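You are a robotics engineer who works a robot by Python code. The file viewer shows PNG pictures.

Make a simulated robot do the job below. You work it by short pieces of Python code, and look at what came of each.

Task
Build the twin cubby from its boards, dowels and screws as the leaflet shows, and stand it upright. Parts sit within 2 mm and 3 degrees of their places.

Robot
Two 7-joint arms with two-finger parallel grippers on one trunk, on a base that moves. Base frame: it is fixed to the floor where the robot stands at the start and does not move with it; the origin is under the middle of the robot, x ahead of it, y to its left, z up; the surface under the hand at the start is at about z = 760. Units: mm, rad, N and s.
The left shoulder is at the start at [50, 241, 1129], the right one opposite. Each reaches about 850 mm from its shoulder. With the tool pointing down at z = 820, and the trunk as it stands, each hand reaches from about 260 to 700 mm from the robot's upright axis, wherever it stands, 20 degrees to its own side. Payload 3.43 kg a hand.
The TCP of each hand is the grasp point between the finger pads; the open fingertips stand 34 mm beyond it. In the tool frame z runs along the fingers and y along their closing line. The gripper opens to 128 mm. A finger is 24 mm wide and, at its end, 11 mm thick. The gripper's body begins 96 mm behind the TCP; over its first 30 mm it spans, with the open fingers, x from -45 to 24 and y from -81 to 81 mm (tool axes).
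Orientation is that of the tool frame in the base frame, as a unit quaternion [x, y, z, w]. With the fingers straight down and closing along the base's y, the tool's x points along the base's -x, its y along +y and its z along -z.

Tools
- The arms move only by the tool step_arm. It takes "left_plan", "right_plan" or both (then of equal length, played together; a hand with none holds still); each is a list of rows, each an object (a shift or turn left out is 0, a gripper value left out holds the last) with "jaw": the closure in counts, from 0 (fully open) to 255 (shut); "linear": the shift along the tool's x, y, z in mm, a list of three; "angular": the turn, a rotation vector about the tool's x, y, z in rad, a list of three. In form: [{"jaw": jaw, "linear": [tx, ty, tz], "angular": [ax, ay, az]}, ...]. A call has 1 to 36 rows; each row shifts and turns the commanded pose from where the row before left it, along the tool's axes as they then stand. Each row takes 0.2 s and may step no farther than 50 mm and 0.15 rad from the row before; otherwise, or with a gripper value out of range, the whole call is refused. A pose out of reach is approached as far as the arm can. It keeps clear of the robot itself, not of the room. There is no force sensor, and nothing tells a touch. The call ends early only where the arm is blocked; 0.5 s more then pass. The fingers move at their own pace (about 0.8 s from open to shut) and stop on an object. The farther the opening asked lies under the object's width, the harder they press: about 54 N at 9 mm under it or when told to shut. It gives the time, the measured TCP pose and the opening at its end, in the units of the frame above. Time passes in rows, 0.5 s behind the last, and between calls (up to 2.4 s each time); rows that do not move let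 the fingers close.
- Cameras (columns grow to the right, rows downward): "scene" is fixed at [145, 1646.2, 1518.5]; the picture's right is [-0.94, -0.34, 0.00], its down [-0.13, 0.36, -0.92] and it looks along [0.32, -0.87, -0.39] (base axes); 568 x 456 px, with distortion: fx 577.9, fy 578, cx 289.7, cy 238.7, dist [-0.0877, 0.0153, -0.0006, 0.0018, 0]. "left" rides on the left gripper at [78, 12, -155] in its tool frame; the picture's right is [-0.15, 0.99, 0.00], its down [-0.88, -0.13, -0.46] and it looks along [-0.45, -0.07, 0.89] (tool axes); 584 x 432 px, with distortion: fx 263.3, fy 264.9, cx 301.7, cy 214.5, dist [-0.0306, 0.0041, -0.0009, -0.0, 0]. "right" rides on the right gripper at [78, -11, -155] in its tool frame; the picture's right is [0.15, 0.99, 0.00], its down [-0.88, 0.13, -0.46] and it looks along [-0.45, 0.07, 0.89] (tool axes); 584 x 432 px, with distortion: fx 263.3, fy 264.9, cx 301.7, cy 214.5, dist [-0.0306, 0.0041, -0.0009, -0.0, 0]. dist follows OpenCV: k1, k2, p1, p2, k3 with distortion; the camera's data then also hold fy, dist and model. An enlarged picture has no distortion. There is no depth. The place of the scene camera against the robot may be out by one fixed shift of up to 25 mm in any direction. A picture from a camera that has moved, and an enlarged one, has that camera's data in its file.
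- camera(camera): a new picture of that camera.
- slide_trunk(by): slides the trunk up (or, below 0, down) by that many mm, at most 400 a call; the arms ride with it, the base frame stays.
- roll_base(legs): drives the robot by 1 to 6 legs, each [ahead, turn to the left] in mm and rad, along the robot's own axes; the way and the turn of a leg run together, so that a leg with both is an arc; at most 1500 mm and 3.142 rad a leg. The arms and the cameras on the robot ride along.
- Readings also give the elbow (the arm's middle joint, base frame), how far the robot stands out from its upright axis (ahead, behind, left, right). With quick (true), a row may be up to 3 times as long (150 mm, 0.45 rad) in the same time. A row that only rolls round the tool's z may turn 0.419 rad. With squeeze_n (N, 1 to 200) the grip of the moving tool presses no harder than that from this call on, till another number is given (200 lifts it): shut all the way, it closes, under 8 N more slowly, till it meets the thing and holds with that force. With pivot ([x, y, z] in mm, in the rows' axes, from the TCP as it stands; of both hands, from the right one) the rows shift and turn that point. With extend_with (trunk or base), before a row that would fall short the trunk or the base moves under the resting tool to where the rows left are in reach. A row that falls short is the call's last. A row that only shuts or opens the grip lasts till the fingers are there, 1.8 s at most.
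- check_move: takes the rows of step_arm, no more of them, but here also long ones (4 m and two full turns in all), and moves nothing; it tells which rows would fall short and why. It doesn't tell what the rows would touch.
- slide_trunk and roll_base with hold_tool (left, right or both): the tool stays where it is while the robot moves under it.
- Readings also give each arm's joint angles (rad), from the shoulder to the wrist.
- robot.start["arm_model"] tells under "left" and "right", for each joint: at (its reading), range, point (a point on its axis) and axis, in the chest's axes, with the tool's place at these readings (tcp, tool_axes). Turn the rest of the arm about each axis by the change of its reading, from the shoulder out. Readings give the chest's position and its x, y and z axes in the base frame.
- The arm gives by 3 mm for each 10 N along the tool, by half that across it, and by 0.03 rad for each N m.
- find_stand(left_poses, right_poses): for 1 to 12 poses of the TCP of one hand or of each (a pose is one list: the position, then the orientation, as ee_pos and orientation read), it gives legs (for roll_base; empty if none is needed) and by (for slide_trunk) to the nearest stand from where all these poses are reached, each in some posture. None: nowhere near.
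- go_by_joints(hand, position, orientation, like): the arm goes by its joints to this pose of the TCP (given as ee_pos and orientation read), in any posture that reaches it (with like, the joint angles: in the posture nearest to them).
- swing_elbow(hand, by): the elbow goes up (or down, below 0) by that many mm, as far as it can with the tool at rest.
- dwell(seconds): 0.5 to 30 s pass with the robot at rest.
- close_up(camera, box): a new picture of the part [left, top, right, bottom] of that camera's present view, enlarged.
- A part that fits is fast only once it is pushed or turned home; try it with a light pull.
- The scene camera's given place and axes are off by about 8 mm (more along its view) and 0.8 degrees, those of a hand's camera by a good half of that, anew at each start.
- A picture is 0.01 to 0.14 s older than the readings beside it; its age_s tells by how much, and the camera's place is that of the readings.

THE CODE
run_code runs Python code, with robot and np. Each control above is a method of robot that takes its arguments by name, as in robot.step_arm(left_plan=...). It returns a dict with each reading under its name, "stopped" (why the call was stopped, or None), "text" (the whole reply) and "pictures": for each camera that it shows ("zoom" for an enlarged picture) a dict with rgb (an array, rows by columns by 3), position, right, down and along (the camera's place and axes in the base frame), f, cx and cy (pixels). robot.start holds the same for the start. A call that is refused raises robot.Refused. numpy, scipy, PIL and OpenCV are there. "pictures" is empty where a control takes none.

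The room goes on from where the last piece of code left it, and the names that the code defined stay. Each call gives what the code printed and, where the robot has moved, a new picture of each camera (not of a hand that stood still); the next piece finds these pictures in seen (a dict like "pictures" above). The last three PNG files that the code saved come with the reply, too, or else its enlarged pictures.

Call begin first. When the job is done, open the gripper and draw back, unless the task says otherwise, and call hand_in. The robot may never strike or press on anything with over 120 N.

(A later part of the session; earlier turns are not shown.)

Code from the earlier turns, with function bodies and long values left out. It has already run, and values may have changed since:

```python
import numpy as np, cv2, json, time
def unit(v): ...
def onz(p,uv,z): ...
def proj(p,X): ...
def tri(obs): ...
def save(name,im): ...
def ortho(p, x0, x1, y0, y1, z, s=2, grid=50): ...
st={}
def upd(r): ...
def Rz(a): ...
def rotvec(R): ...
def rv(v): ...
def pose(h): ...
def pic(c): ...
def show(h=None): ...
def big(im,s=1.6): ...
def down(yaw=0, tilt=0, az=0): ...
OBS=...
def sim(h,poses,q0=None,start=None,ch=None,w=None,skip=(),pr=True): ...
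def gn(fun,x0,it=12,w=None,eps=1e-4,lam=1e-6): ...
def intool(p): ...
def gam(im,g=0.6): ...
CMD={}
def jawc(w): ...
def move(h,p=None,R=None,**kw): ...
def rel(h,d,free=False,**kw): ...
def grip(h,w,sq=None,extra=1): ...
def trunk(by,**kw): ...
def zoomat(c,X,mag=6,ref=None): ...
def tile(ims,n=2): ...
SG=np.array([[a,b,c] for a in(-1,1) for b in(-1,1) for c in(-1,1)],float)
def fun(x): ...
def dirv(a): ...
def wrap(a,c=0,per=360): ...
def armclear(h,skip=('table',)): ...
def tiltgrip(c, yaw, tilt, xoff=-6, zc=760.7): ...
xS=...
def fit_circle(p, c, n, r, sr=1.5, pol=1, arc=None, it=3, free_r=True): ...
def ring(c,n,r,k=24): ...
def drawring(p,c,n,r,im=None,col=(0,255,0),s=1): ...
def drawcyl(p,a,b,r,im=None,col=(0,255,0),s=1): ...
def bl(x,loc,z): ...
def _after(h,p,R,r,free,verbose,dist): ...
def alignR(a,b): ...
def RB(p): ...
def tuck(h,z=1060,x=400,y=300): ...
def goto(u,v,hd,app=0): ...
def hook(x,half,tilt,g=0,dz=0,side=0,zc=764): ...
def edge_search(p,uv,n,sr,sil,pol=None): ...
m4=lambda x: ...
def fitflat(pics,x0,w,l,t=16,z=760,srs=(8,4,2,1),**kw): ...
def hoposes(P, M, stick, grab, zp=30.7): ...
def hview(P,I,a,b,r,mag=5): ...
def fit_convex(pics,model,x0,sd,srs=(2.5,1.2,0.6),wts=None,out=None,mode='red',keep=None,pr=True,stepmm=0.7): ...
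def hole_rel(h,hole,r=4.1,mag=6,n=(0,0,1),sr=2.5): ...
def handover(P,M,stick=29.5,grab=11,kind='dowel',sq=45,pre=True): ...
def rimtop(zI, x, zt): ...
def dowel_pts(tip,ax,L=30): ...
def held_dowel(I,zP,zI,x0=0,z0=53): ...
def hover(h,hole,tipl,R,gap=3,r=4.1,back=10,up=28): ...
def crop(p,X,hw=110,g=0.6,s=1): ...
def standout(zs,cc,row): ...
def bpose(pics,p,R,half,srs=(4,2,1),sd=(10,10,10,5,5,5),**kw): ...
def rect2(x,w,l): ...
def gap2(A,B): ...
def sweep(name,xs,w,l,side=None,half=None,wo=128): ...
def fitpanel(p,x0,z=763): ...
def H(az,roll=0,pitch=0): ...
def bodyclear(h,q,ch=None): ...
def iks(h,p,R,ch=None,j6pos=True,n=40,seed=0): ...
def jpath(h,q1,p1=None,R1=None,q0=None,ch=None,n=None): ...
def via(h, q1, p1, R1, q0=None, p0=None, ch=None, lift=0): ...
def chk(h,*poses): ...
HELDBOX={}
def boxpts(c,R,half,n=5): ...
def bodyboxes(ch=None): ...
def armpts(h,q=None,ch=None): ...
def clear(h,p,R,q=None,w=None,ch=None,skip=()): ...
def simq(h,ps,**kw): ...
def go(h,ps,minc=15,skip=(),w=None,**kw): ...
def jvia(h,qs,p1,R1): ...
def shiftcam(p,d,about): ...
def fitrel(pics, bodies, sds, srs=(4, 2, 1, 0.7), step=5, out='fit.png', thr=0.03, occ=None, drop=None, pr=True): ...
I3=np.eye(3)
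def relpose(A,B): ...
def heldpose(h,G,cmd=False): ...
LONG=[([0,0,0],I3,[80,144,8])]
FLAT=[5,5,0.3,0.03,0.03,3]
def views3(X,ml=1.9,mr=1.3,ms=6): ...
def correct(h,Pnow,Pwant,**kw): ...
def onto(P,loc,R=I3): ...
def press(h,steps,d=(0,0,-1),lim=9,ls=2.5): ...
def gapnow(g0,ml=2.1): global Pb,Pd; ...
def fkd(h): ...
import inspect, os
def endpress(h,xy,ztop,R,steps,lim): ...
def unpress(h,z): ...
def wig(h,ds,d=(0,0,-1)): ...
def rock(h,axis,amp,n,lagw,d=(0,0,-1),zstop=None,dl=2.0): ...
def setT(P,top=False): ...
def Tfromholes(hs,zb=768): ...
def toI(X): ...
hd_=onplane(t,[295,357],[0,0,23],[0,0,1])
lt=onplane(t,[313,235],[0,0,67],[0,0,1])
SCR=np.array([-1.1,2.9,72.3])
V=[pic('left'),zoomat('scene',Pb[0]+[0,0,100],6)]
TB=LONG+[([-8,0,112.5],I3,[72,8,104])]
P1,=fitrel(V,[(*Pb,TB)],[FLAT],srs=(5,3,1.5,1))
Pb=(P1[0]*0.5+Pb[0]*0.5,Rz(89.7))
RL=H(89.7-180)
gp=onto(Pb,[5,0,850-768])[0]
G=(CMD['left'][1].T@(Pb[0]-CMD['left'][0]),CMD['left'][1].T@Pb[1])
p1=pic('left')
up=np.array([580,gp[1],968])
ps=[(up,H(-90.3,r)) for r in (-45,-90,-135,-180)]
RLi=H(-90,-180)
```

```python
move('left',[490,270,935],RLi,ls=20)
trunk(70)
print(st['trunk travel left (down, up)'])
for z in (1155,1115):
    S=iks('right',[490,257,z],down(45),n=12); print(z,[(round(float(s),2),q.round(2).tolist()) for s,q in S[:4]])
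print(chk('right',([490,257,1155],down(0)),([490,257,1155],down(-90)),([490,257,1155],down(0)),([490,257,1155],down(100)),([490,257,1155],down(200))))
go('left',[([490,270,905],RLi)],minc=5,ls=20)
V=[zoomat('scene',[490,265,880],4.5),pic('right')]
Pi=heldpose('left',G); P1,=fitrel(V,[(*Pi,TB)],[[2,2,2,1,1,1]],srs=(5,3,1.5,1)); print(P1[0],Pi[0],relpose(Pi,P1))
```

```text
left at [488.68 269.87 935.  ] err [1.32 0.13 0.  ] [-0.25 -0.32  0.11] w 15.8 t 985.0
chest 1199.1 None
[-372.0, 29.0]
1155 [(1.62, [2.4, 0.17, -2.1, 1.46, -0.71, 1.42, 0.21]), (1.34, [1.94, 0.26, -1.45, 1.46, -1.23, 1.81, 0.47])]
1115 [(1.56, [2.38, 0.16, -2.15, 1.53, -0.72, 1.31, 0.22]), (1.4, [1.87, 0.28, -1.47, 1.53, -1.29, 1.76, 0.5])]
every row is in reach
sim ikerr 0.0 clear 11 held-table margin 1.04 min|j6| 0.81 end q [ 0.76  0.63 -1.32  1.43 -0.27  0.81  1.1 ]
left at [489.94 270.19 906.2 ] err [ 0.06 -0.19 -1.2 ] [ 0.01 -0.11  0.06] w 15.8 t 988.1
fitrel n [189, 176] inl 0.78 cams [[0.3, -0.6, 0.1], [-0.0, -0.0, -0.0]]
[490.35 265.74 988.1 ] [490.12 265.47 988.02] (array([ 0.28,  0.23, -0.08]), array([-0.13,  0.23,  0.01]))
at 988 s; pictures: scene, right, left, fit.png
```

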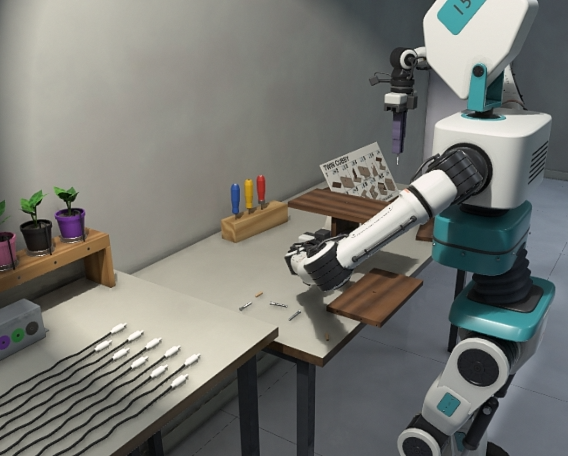

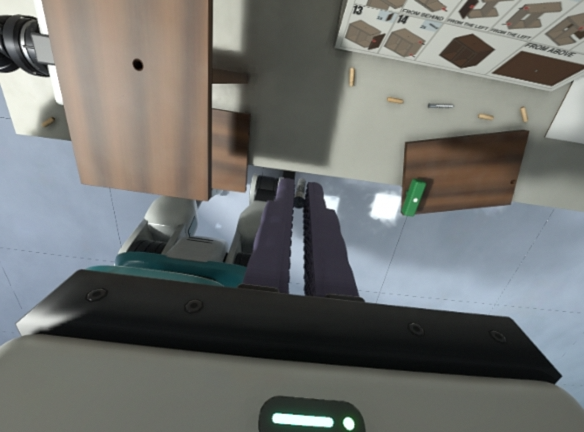

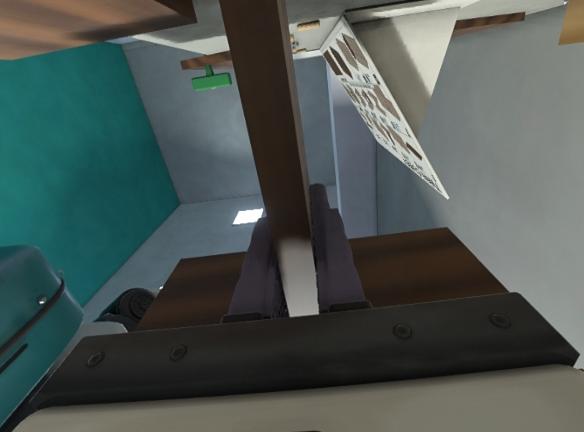

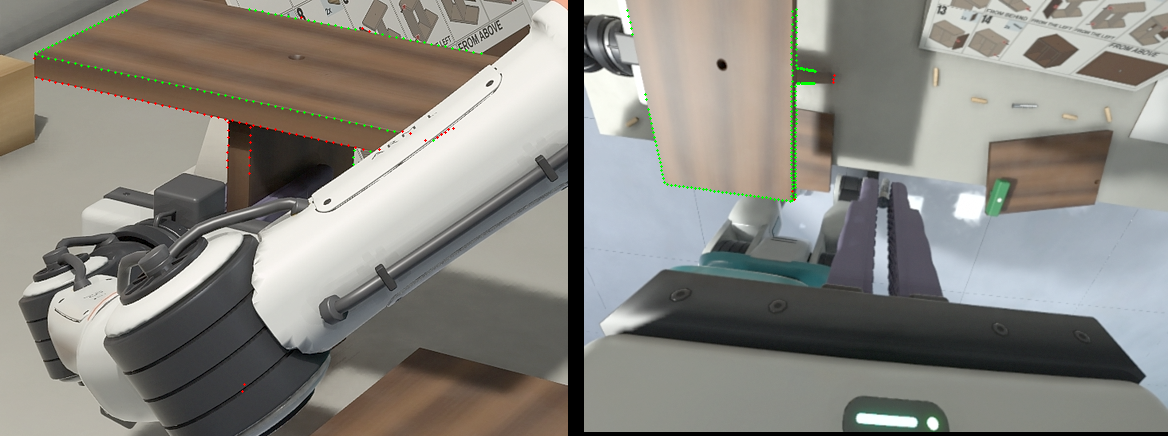

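```python
o=press('left',[6,4,3],lim=3)
Pi=heldpose('left',G); hole=onto(Pi,[-8,0,-8])[0]; hole[2]=984.5; print(hole)
OBS['bottom']=(Pi[0],Pi[1],[80,144,8]); OBS['div']=(*onto(Pi,[-8,0,112]),[72,8,104])
sax=unit([0.3,2.45,49.3]); RS=down(0)@alignR(sax,[0,0,1]); print(RS@sax)
go('right',[(hole-RS@SCR+[-10,0,60],RS)])
move('right',hole-RS@SCR+[-14,0,24],RS,ls=15); upd(robot.dwell(seconds=0.8))
c,z,q=hole_rel('right',hole,5.4)
save('a.png',big(drawring(z,c,[0,0,1],5.4,gam(z['rgb'],0.7)),1.5))
```

```text
at 899.8 lag 0.2 side [0.56 0.24 0.  ] ang [ 0.01 -0.06  0.03] w 15.8
at 897.4 lag 1.8 side [-0.84 -1.15  0.  ] ang [0.06 0.   0.2 ] w 15.8
at 896.7 lag 4.1 side [-0.43 -0.73  0.  ] ang [0.17 0.02 0.21] w 15.8
[490.44 258.34 984.5 ]
[ 0.  0. -1.]
sim ikerr 0.0 clear 95 bottom margin 0.50 min|j6| 1.51 end q [ 2.1   0.31 -1.77  1.58 -1.04  1.51  1.21]
right at [ 481.9   257.61 1117.2 ] err [ 0.08  0.04 -0.35] [0.23 0.02 0.18] w 8.6 t 992.3
right at [ 477.64  256.94 1081.5 ] err [ 0.34  0.72 -0.65] [ 0.24 -0.09  0.06] w 8.6 t 993.6
hole [489.52 257.41 984.5 ] r 4.99 q 0.67 tool-cmd [ 0.26 -0.41  1.45]
at 996 s; pictures: scene, right, left, a.png
```

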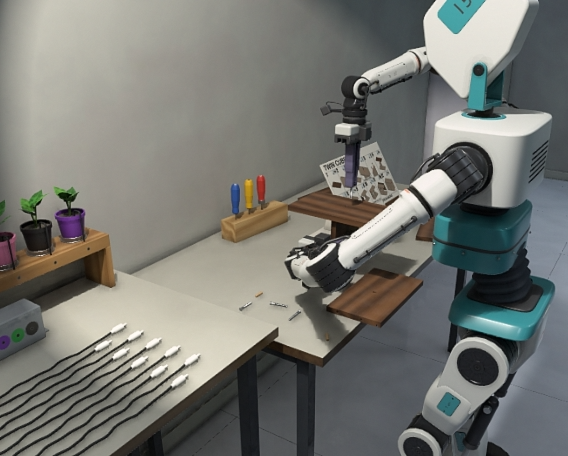

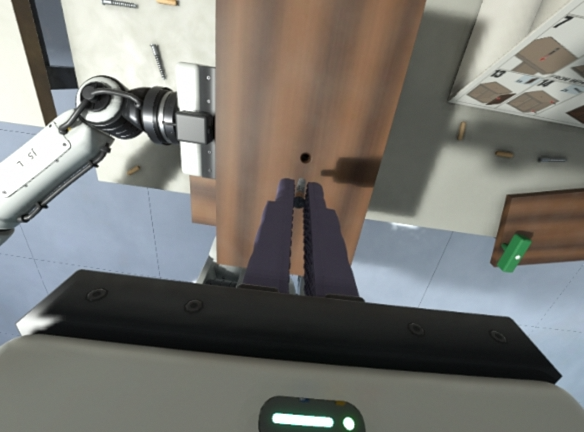

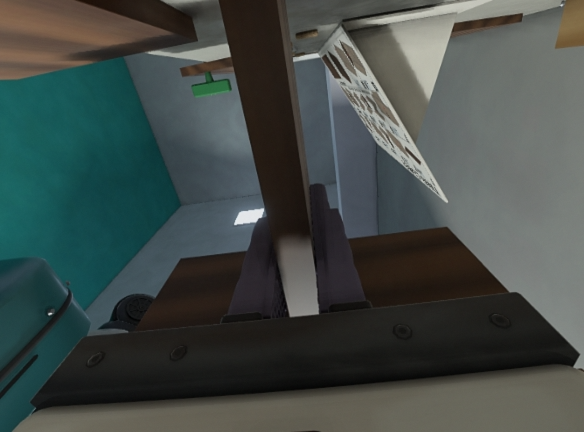

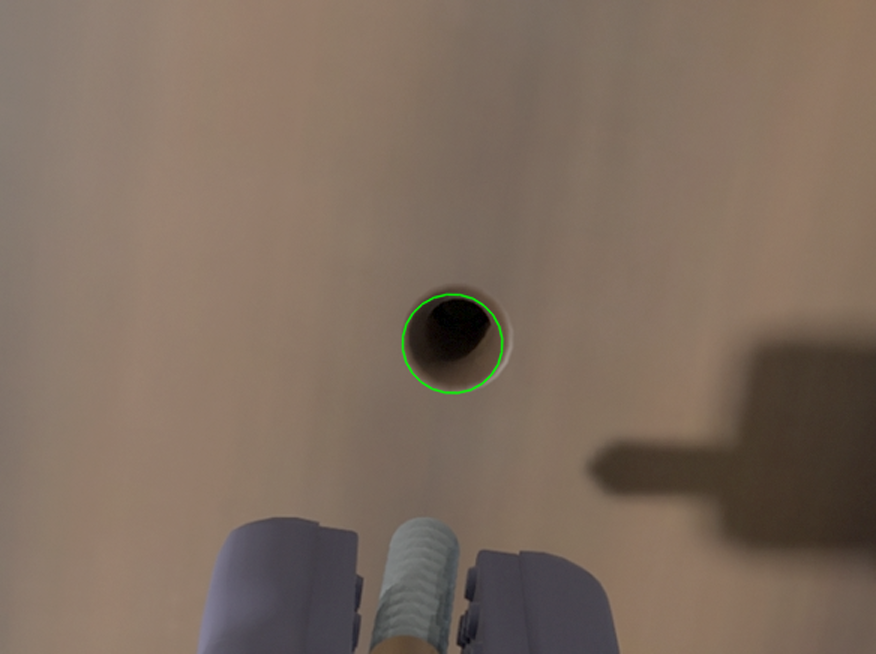

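```python
c=onz(z,np.array([458,339])/1.5,984.5); print(c)
def screwown(h):
    zz=zoomat(h,CMD[h][0]+CMD[h][1]@[0,0,60],6); return zz
zz=screwown('right'); t=intool(zz)
im=drawring(t,hd_,[0,0,1],5,gam(zz['rgb'],0.7)); im=drawring(t,lt,[0,0,1],3.5,im); save('a.png',big(im,1.5))
```

```text
[490.1 256.8 984.5]
at 998 s; pictures: a.png
```

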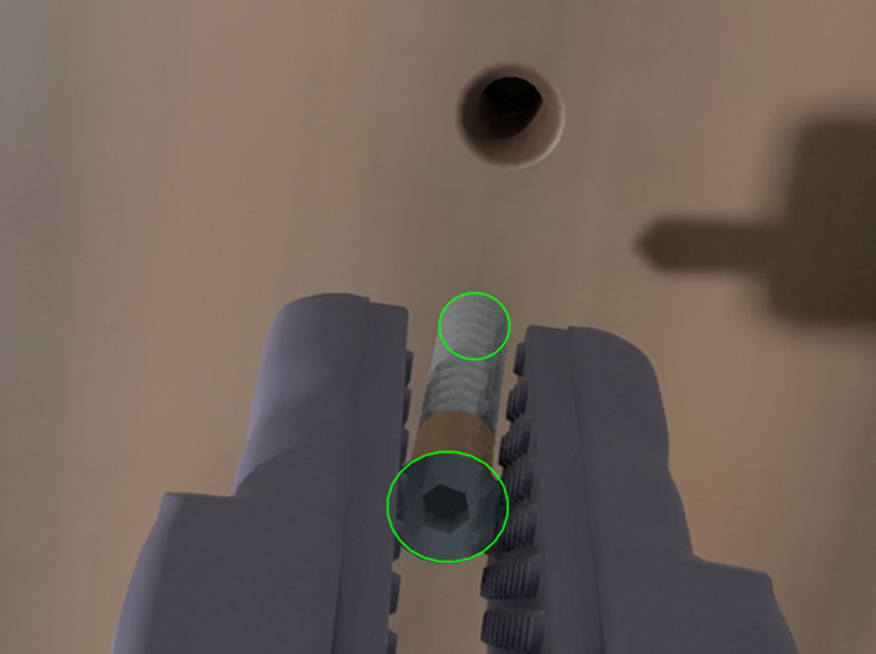

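```python
off=(z['tool'][0]+zz['tool'][0])/2-CMD['right'][0]; off[2]=0
move('right',c-off-RS@SCR+[0,0,3],RS,ls=10,free=False); 
o=press('right',[5,5,4,3,3,2,2],lim=2.5)
print('tip depth',984.5-(pose('right')[0]+pose('right')[1]@SCR)[2])
zz=screwown('right'); zs=zoomat('scene',c+[0,0,20],6); save('a.png',tile([gam(zz['rgb'],0.7),gam(zs['rgb'],0.8)]))
```

```text
right at [ 490.66  256.85 1060.3 ] err [ 0.72 -0.32 -0.45] [0.09 0.23 0.07] w 8.6 t 999.0
at 1054.8 lag -0.0 side [ 0.78 -1.34  0.  ] ang [0.07 0.34 0.19] w 8.6
at 1050.7 lag 0.9 side [ 0.36 -1.35  0.  ] ang [-0.04  0.33  0.19] w 8.6
at 1048.5 lag 2.7 side [ 0.66 -1.68  0.  ] ang [0.06 0.45 0.3 ] w 8.6
tip depth 8.357408534300589
at 1001 s; pictures: scene, right, left, a.png
```

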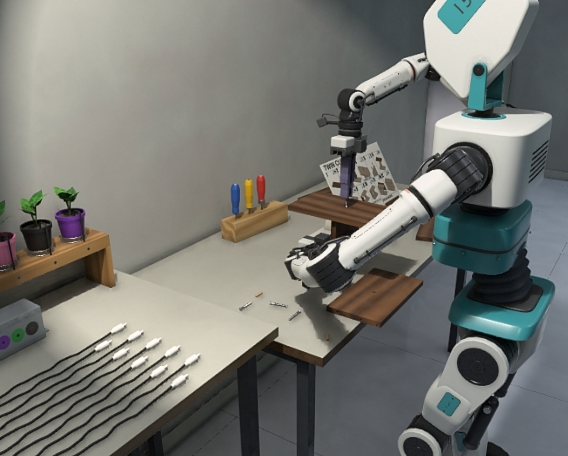

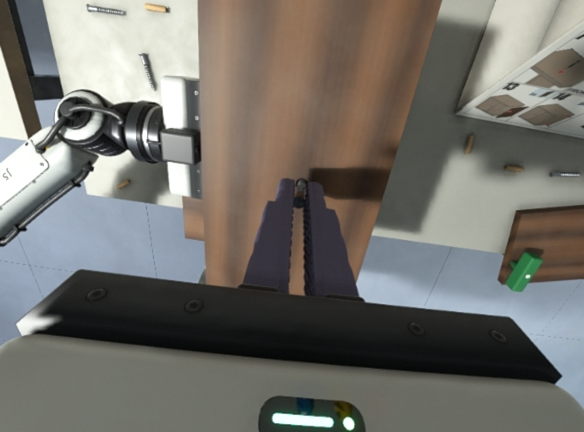

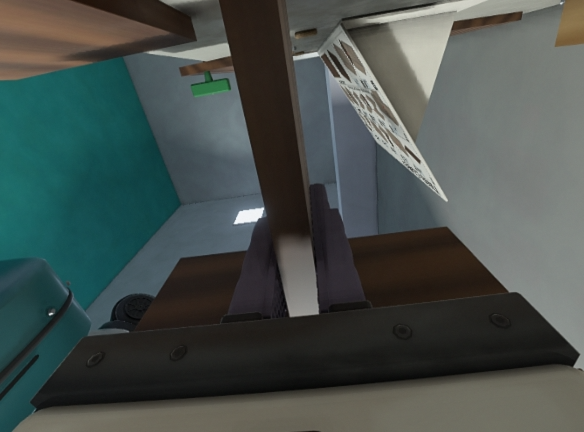

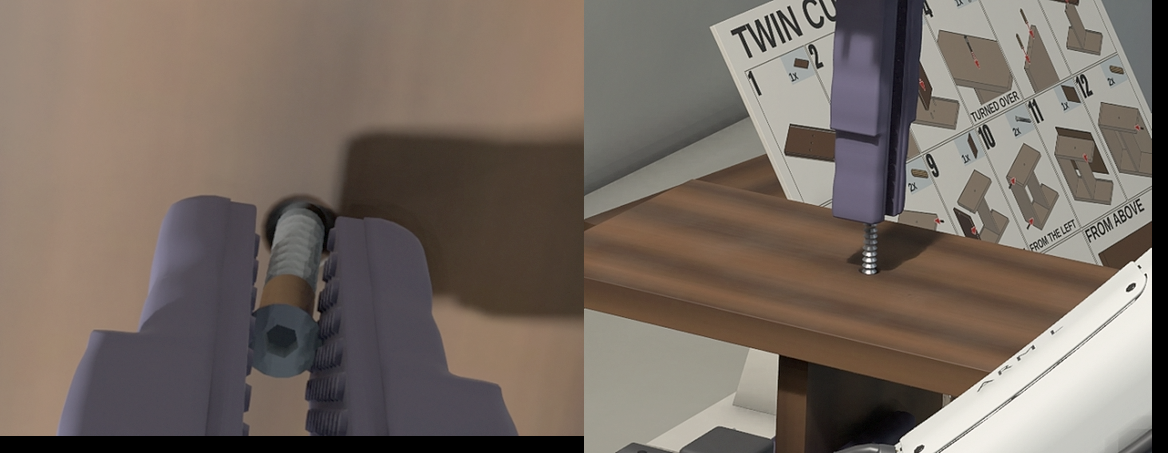

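```python
wig('right',[[-0.6,1.4,0]])
o=press('right',[3,3,3,3,2],lim=4.5)
print('tip depth',984.5-(pose('right')[0]+pose('right')[1]@SCR)[2])
zz=screwown('right'); zs=zoomat('scene',c+[0,0,20],6); save('a.png',tile([gam(zz['rgb'],0.7),gam(zs['rgb'],0.8)]))
```

```text
cmd [ 490.78  257.93 1045.85] at [ 490.72  259.03 1047.1 ] lag 1.3 side [ 0.06 -1.11  0.  ] ang [-0.13  0.09  0.07]
at 1043.3 lag 0.5 side [ 0.59 -0.35  0.  ] ang [-0.12  0.08  0.29] w 8.2
at 1041.3 lag 1.5 side [-0.69 -0.99  0.  ] ang [-0.12  0.08  0.29] w 8.2
at 1039.3 lag 2.5 side [-0.33 -1.21  0.  ] ang [-0.22 -0.04  0.18] w 8.2
at 1037.4 lag 3.6 side [-0.74 -1.21  0.  ] ang [-0.35  0.06  0.18] w 8.2
at 1037.9 lag 6.1 side [-0.04 -0.72  0.  ] ang [-0.27  0.3   0.19] w 8.2
tip depth 18.94985379912407
at 1008 s; pictures: scene, right, left, a.png
```

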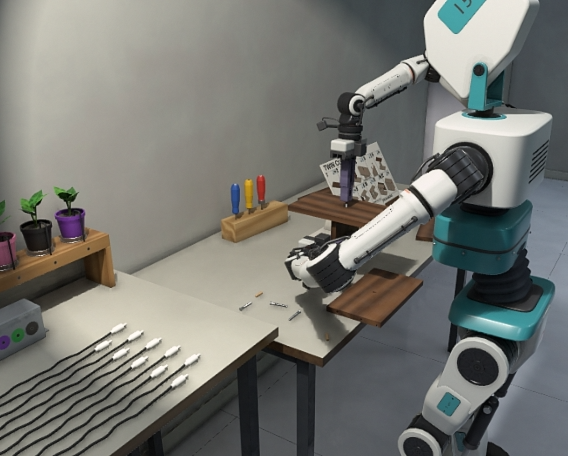

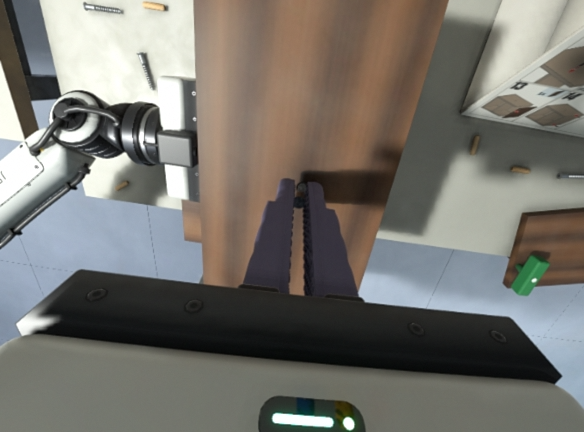

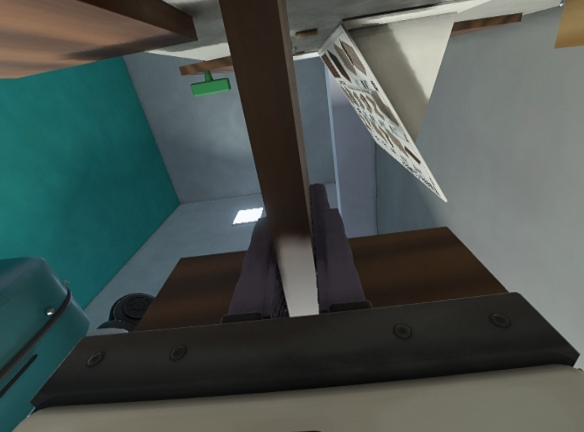

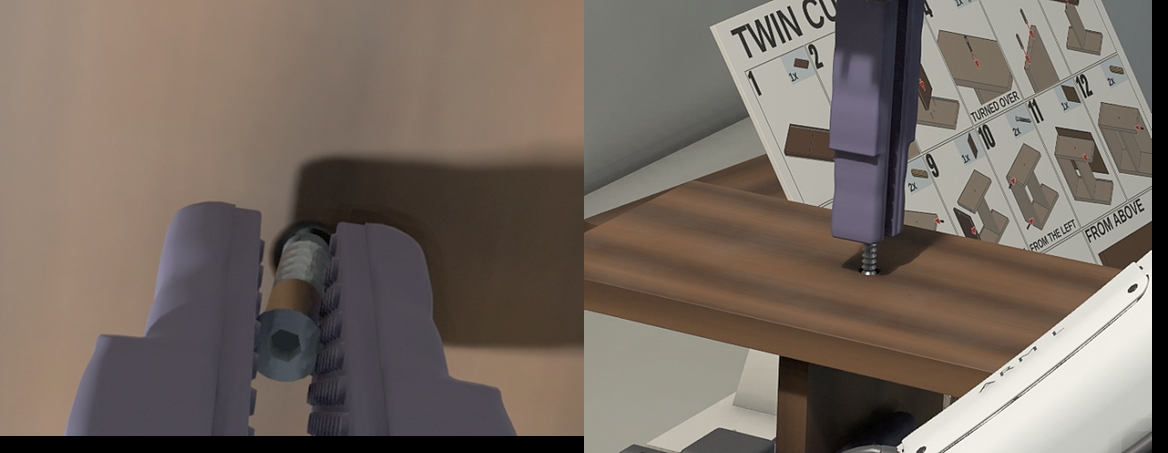

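```python
rel('right',[0,0,4],ls=4,verbose=False)
grip('right',30,extra=2)
rel('right',[0,0,25],ls=10,verbose=False,free=True)
move('right',[480,257,1075],down(0),ls=10)
head=np.array([490.3,257,1015.5])
zz=zoomat('right',head,6); zs=zoomat('scene',c+[0,0,20],6)
save('a.png',tile([drawring(zz,head,[0,0,1],5,gam(zz['rgb'],0.7)),drawring(zs,head,[0,0,1],5,gam(zs['rgb'],0.8))]))
kb=np.array([323,-159,804.])
go('right',[([420,80,1100],down(0)),([340,-150,1000],down(-45)),([323,-150,900],down(-90))],jaw=jawc(110),w=110)
zk=zoomat('right',kb,3); save('b.png',big(gam(zk['rgb'],0.7),1.6)); show()
```

```text
right grip 30.2
right at [ 479.77  256.66 1074.  ] err [0.23 0.34 1.  ] [0.1  0.13 0.29] w 30.2 t 1015.4
sim ikerr 0.0 clear 50 key margin 0.29 min|j6| 1.26 end q [ 1.06  1.79 -1.38  2.22 -1.67  1.26  2.03]
right at [ 323.51 -150.56  899.4 ] err [-0.51  0.56  0.6 ] [-0.05 -0.25 -0.17] w 110.0 t 1019.9
left p [490.69 271.72 894.6 ] z [0.002, -1.0, 0.01] y [1.0, 0.002, 0.008] w 15.8 q [0.766, 0.62, -1.349, 1.384, -0.232, 0.834, 1.045] elb [ 286.  694. 1012.]
right p [ 323.51 -150.56  899.4 ] z [-0.004, 0.001, -1.0] y [-1.0, -0.003, 0.004] w 110.0 q [1.979, 1.834, -2.145, 2.222, -1.758, 1.494, 1.99] elb [  44. -258. 1164.]
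base [ 49.71 292.44  -0.14] chest z 1197.9 out [505.0, 280.0, 474.0, 608.0]
at 1021 s; pictures: scene, right, a.png, b.png
```

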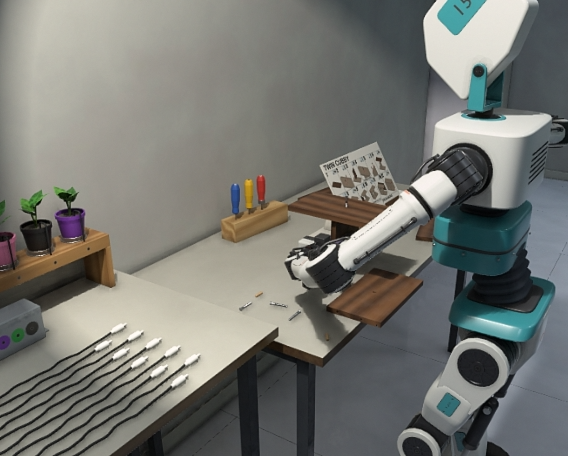

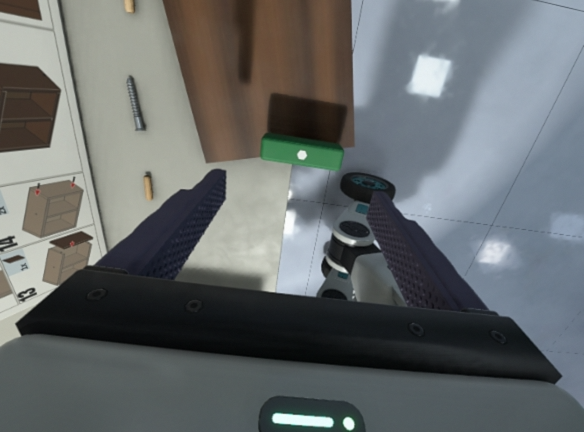

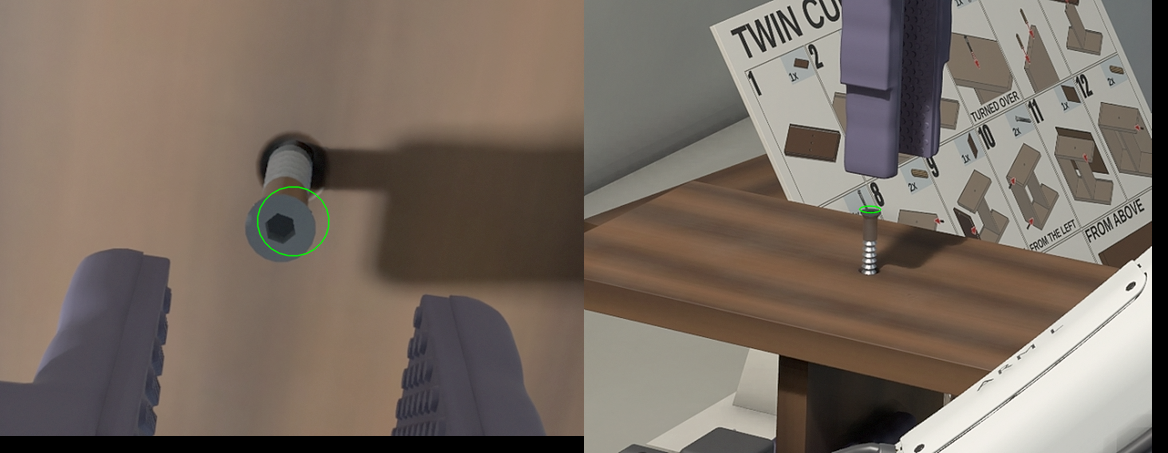

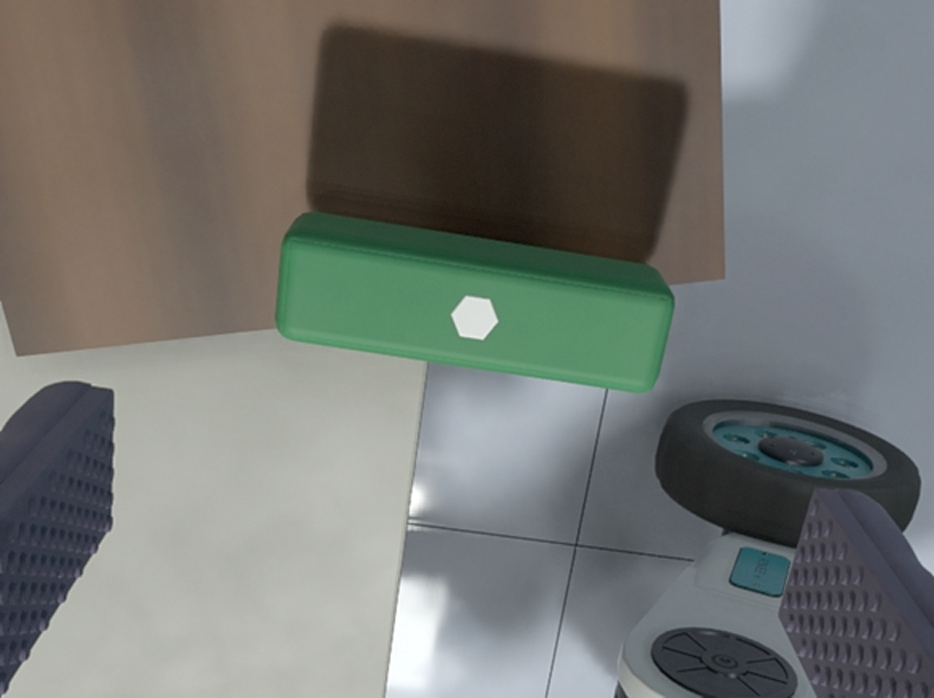

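```python
def keytop(zk,X0,zt):
    im=ortho(zk,X0[0]-50,X0[0]+50,X0[1]-50,X0[1]+50,zt,6,0).astype(np.float32); f=cv2.GaussianBlur(im,(0,0),1.2)
    g=(f[...,1]>1.25*f[...,0])&(f[...,1]>1.15*f[...,2])
    n,lab,stt,cen=cv2.connectedComponentsWithStats(g.astype(np.uint8)); i=1+np.argmax(stt[1:,4]); g=lab==i
    from scipy.ndimage import binary_fill_holes
    full=binary_fill_holes(g); wh=full&~g
    n,lab,stt,cen=cv2.connectedComponentsWithStats(wh.astype(np.uint8)); i=1+np.argmax(stt[1:,4]); c=cen[i]
    c=np.array([X0[0]+50-c[1]/6,X0[1]+50-c[0]/6,zt])
    v,u=np.nonzero(full); Q=np.c_[X0[0]+50-v/6,X0[1]+50-u/6]; (cc,wh_,ang)=cv2.minAreaRect(Q.astype(np.float32))
    if wh_[0]<wh_[1]: ang+=90; wh_=wh_[::-1]
    print('mark',c,'rect',np.round(cc,1),np.round(wh_,1),'ang %.1f'%wrap(ang,0,180)); return c,wrap(ang,0,180)
ck,ak=keytop(zk,kb,815)
move('right',[ck[0],ck[1],862],down(-90+ak),ls=15); upd(robot.dwell(seconds=0.8))
zk2=zoomat('right',ck,2.5); ck2,ak2=keytop(zk2,ck,815)
print(tri([(zk,proj(zk,ck)),(zk2,proj(zk2,ck2))]))
zl=zoomat('left',kb-[0,0,20],6); zs=zoomat('scene',kb-[0,0,40],6)
save('a.png',tile([gam(zk2['rgb'],0.7),gam(zl['rgb'],0.7)[::-1,::-1],gam(zs['rgb'],0.7)]))
```

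```text
mark [ 323.86 -169.06  815.  ] rect [ 324.  -171.7] [75.3 25.3] ang 0.0
right at [ 325.39 -168.86  861.2 ] err [-1.53 -0.2   0.8 ] [-0.22  0.46  0.24] w 110.0 t 1021.8
mark [ 324.55 -168.75  815.  ] rect [ 324.3 -172.9] [76.2 27.9] ang -0.5
(array([ 324.3 , -169.58,  817.14]), array([0.35, 0.35]))
at 1023 s; pictures: scene, right, left, a.png
```

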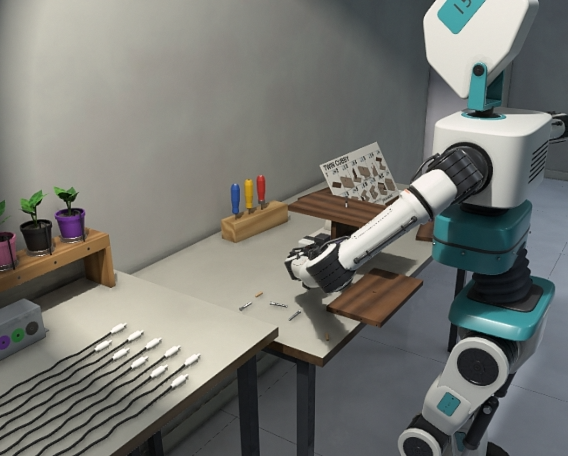

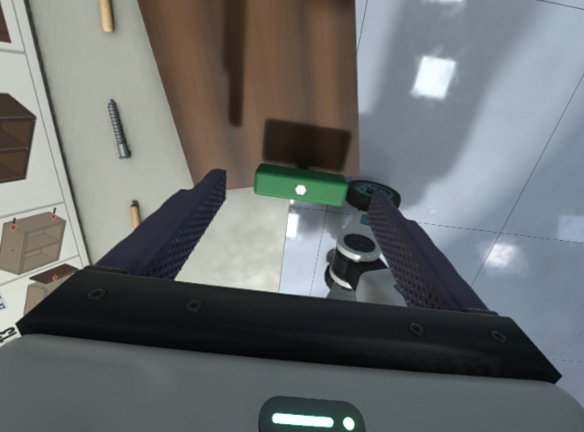

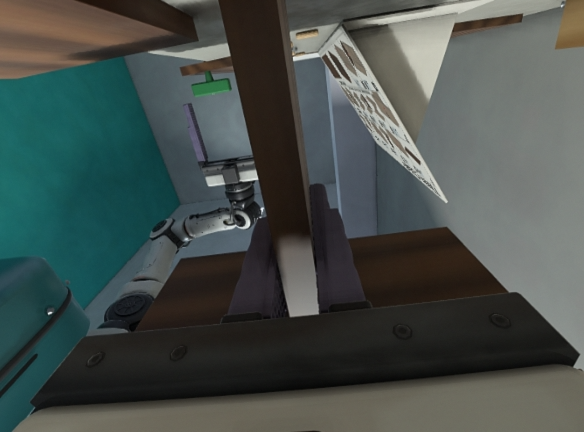

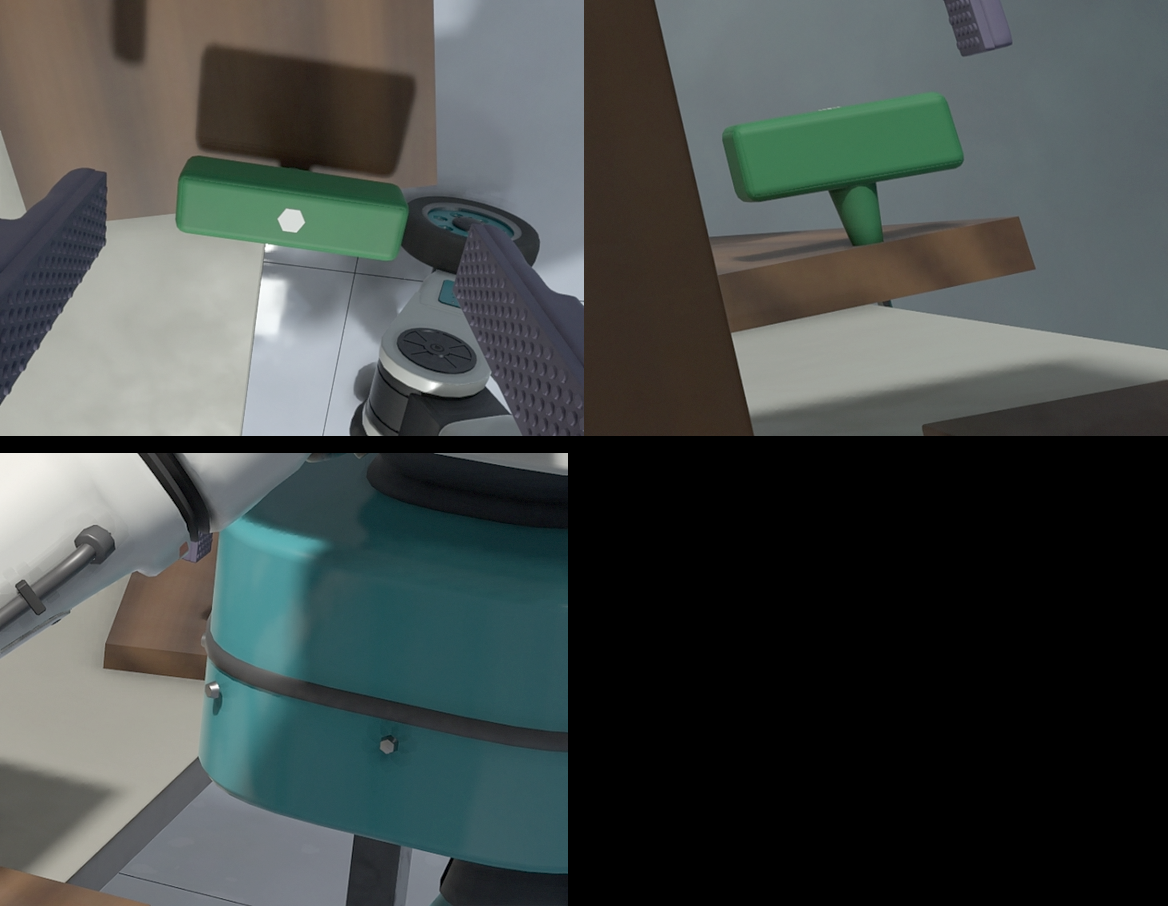

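```python
go('right',[([330,-165,900],down(-90)),([330,-165,900],down(-40)),([345,-165,880],down(0,40,180))],w=110)
p0=pic('right'); xS_=fitflat([p0],xS,160,240,out='fit.png'); print(xS, xS_, bl(xS_,(-25,112),776))
zk3=zoomat('right',[324,-165,790],3); save('a.png',big(gam(zk3['rgb'],0.7),1.6))
```

```text
sim ikerr 0.0 clear 44 key margin 0.05 min|j6| 1.29 end q [ 1.1   1.21 -1.4   1.51 -1.51  1.96  0.32]
right at [ 345.35 -163.36  880.5 ] err [-0.35 -1.64 -0.5 ] [-0.18 -0.11 -0.05] w 110.0 t 1027.1
fit [ 376.69 -265.57   15.      0.  ] n 41 inl 0.90 sd [3.05 4.55 0.3  2.99]
[ 374.58 -261.72   13.76] [ 376.69 -265.57   15.  ] [ 323.55 -163.86  776.  ]
at 1027 s; pictures: scene, right, left, fit.png, a.png
```

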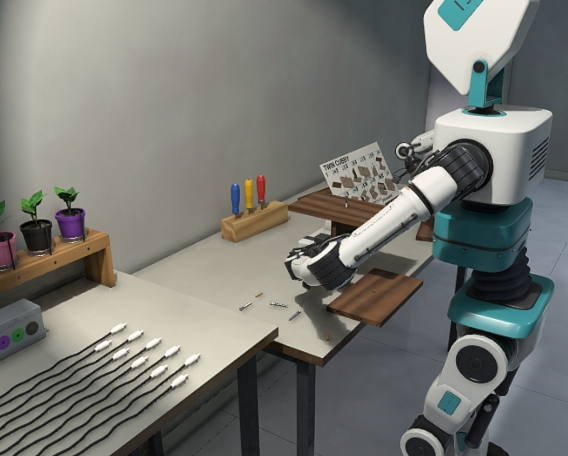

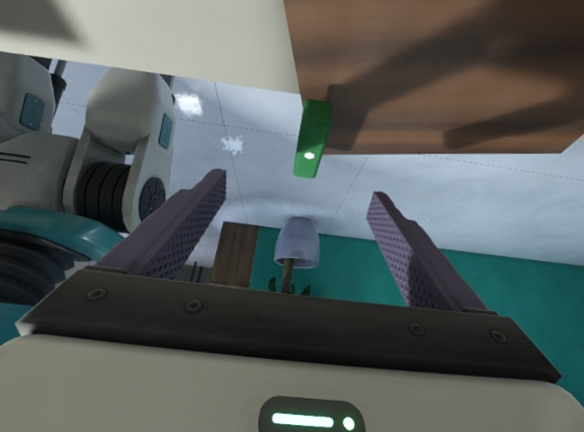

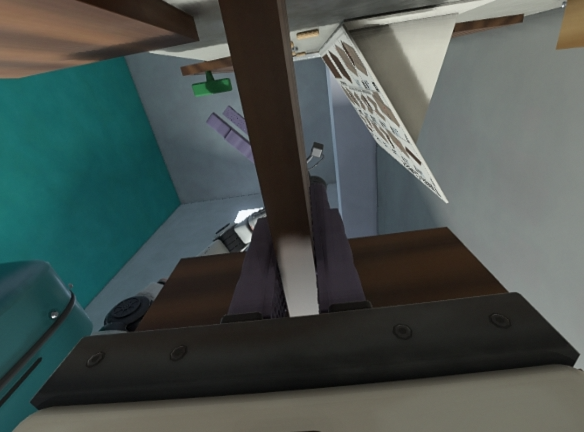

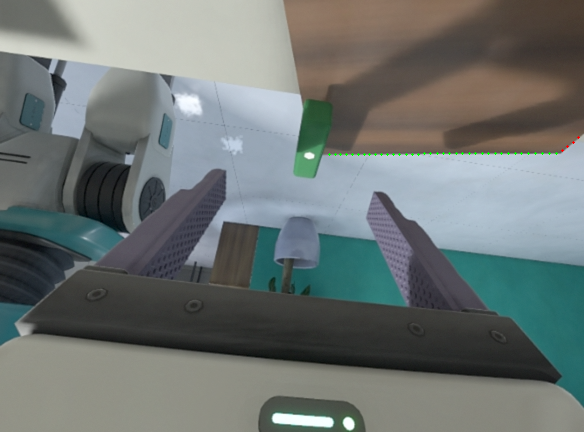

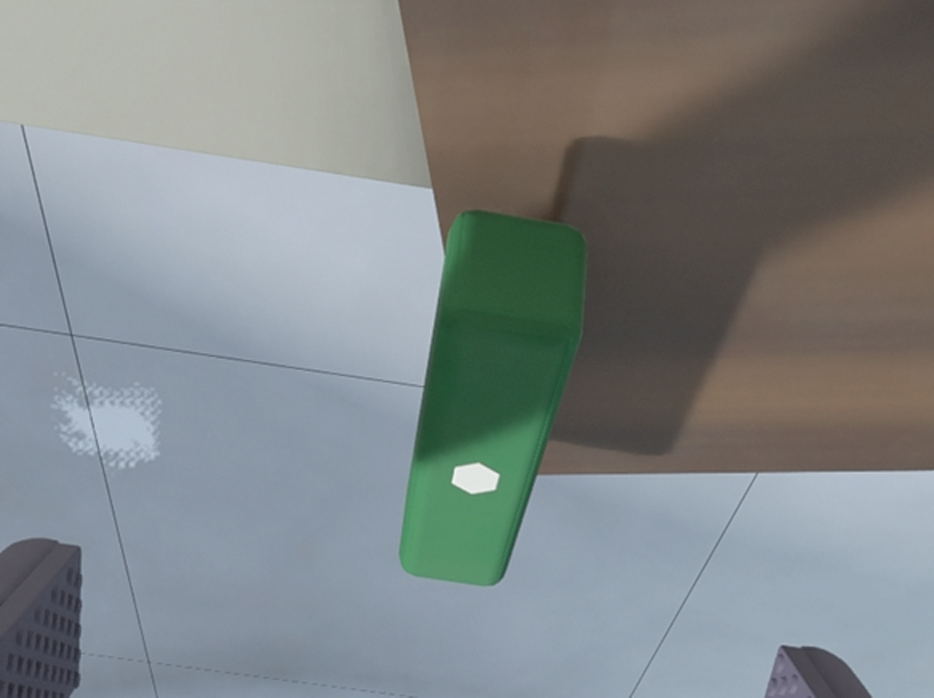

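```python
src='''
from scipy.ndimage import binary_fill_holes
def greenmask(p):
    f=cv2.GaussianBlur(p['rgb'].astype(np.float32),(0,0),0.8); s=(f[...,1]-0.5*(f[...,0]+f[...,2]))/(f.mean(2)+8)
    g=cv2.morphologyEx((s>0.27).astype(np.uint8),cv2.MORPH_OPEN,np.ones((3,3)))
    n,lab,stt,cen=cv2.connectedComponentsWithStats(g); g=lab==1+np.argmax(stt[1:,4]); return binary_fill_holes(g)
_sp=np.array([unit([a,b,c]) for a in(0,.4,1) for b in(0,.4,1) for c in(0,.4,1) if max(a,b,c)==1])
def barpts(half=(38,11,11),r=3.):
    return np.concatenate([s*(np.array(half)-r+_sp*r) for s in SG])
def fitbar(pics,p0,R0,free=False,pr=True):
    D=np.array([dirv(a)[:2] for a in range(0,360,10)]); S=[]
    for p in pics:
        v,u=np.nonzero(greenmask(p)); S.append((np.c_[u,v]@D.T).max(0)+0.5)
    def model(x): return p0+x[:3]+barpts(np.array([38,11,11])+x[6:9],3+x[9])@(rv(np.radians(x[3:6]))@R0).T
    def fun(x):
        V=model(x); return np.r_[np.concatenate([((proj(p,V)@D.T).max(0)-s)/(p['f']/np.linalg.norm(p0-p['position']))/0.2 for p,s in zip(pics,S)]),x[:6]/20,x[6:]/(1 if free else 0.02)]
    x,r,C=gn(fun,np.zeros(10),w=lambda r:np.r_[1/(1+(r[:-10]/2)**2),np.ones(10)],eps=1e-3)
    if pr: print('bar',p0+x[:3],'rot',x[3:6],'dims',x[6:],'rms',np.sqrt(np.mean(r[:-10]**2))*0.2,'sd',np.sqrt(np.diag(C))[:6])
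    return p0+x[:3],rv(np.radians(x[3:6]))@R0
'''
open('/workdir/lib23.py','w').write(src+inspect.getsource(keytop)); exec(src)
print(tri([(zk,proj(zk,ck)),(zk2,proj(zk2,ck2)),(zk3,np.array([475,478])/1.6)]))
Pk=fitbar([zk,zk3],np.array([324,-167,804.]),I3,free=True)
for p in (zk,zk3): fitbar([p],Pk[0],Pk[1])
for p in (zk,zk2): print(onz(p,{id(zk):np.array([725,279])/1.6,id(zk2):[437,184]}[id(p)],776), bl(xS,(-80,120),776))
```

```text
(array([ 324.19, -169.16,  816.91]), array([0.44, 0.55, 0.7 ]))
bar [ 323.87 -168.78  804.75] rot [0.64 3.07 0.05] dims [ 0.34  0.24 -0.72  1.3 ] rms 0.3795946241782371 sd [0.05 0.04 0.08 0.54 0.36 0.09]
bar [ 323.88 -168.93  802.61] rot [ 0.59 -2.36 -0.17] dims [ 0. -0.  0.  0.] rms 0.19380512428871152 sd [0.05 0.09 0.32 0.5  0.56 0.13]
bar [ 320.21 -168.79  801.76] rot [ 1.1  -1.11 -0.62] dims [ 0. -0.  0.  0.] rms 0.13703585480554156 sd [0.97 0.1  0.87 0.55 0.58 0.15]
[ 268.64 -176.15  776.  ] [ 268.34 -164.19  776.  ]
[ 269.37 -176.44  776.  ] [ 268.34 -164.19  776.  ]
at 1027 s; pictures: none, as the robot has not moved
```

```python
OBS['key']=([324,-169,750],I3,[40,14,68])
go('right',[([330,-165,900],down(-40)),([324.2,-169,870],down(-90))],w=110)
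upd(robot.dwell(seconds=0.8)); zk2=zoomat('right',ck,2.5); ck2,ak2=keytop(zk2,ck,816); off=zk2['tool'][0]-CMD['right'][0]; off[2]=0; print(off)
move('right',np.r_[ck2[:2],814]-off,down(-90+ak2),ls=12,jaw=jawc(100),free=False)
w=grip('right',0,200,2)
KPARK=(CMD['right'][0].copy(),CMD['right'][1].copy())
rel('right',[0,0,20],ls=6); 
rel('right',[0,0,100],ls=15)
zo=zoomat('right',CMD['right'][0]+CMD['right'][1]@[0,0,90],4); zl=zoomat('left',CMD['right'][0]-[0,0,55],5)
save('a.png',tile([gam(zo['rgb'],0.7),gam(zl['rgb'],0.7)[::-1,::-1]]))
```

```text
sim ikerr 0.0 clear 23 key margin 0.35 min|j6| 1.12 end q [ 0.87  1.77 -1.33  2.14 -1.71  1.12  1.98]
right at [ 323.77 -169.38  869.5 ] err [0.43 0.38 0.5 ] [ 0.23  0.11 -0.01] w 110.0 t 1030.5
mark [ 323.79 -169.22  816.  ] rect [ 323.5 -173.2] [75.8 27.6] ang -0.5
[-0.05 -0.99  0.  ]
right at [ 323.28 -167.85  813.2 ] err [ 0.56 -0.38  0.8 ] [-0.09  0.07 -0.09] w 100.0 t 1034.2
right grip 74.9
right at [ 323.04 -168.53  834.7 ] err [ 0.79  0.3  -0.7 ] [ 0.07  0.09 -0.09] w 74.9 t 1037.6
right at [ 323.67 -168.17  935.7 ] err [ 0.17 -0.06 -1.7 ] [ 0.07  0.09 -0.09] w 74.9 t 1039.5
at 1039 s; pictures: scene, right, left, a.png
```

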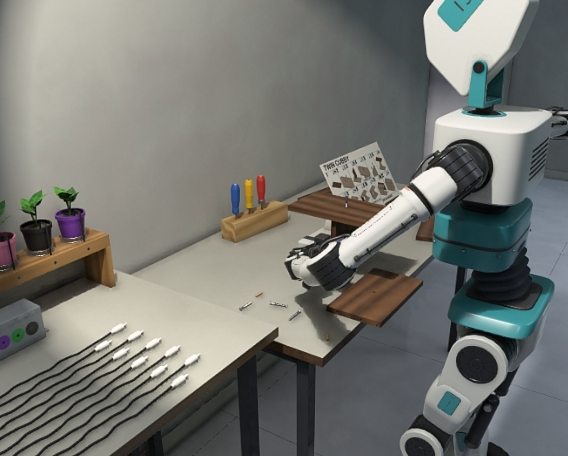

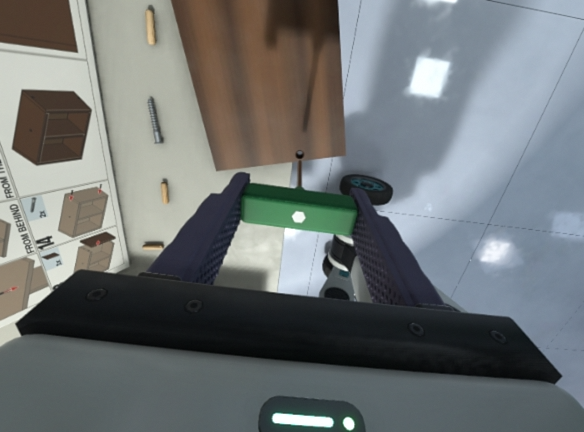

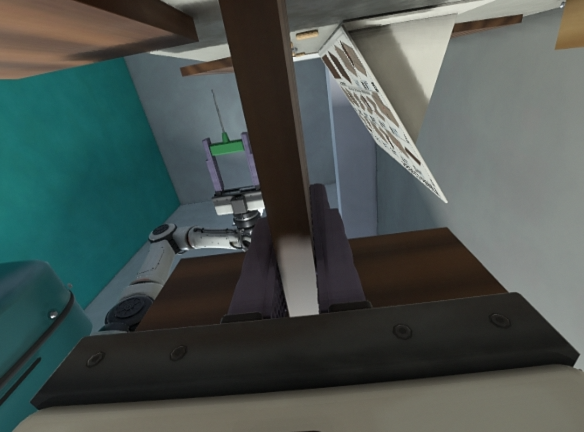

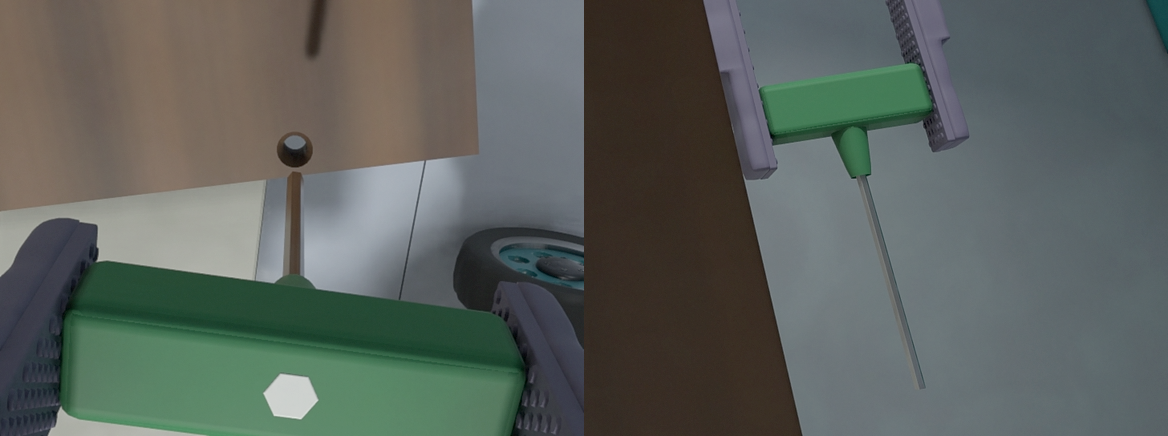

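```python
KT=np.array([0,0,130.]); HELDBOX['right']=[(np.array([0,0,80.]),I3,[3,3,50])]
OBS.pop('key')
head=np.array([489.6,258.5,1015.5])
go('right',[([340,-130,1050],down(-90)),([400,50,1170],down(-90)),([head[0],head[1],1165],down(-90))])
ZS=[];ZO=[]
for yw in (-90,0,90,180):
    if yw>-90: move('right',None,down(yw),as_=0.3,free=False)
    upd(robot.dwell(seconds=0.8))
    ZS.append(zoomat('scene',head+[0,0,20],6)); ZO.append(zoomat('right',head,6)); print(st['right_joint angles'])
save('a.png',tile([crop(z,head+[0,0,15],60,0.8,3) for z in ZS],4))
save('b.png',tile([crop(z,head+[0,0,8],70,0.7,3) for z in ZO],2))
```

```text
sim ikerr 0.0 clear 48 held-bottom margin 0.08 min|j6| 1.63 end q [ 2.16  0.25 -1.75  1.45 -1.    1.63  2.73]
right at [ 489.24  260.   1167.2 ] err [ 0.36 -1.5  -2.2 ] [-0.18  0.14 -0.08] w 74.9 t 1043.3
[2.121, 0.253, -1.688, 1.45, -1.047, 1.66, 2.756]
right at [ 491.02  258.7  1167.1 ] err [-1.68  0.92 -0.46] [ 0.03 -0.23  0.06] w 74.9 t 1046.1
[1.976, 0.255, -1.489, 1.442, -1.196, 1.796, 1.248]
right at [ 491.14  258.62 1167.  ] err [-1.81  0.99 -0.36] [ 0.02 -0.16  0.24] w 74.9 t 1049.1
[1.99, 0.257, -1.511, 1.443, -1.18, 1.78, -0.328]
right at [ 490.85  258.55 1167.2 ] err [-1.52  1.06 -0.56] [-0.11 -0.01  0.18] w 74.9 t 1052.0
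[1.955, 0.255, -1.463, 1.447, -1.218, 1.812, -1.883]
at 1053 s; pictures: scene, right, a.png, b.png
```

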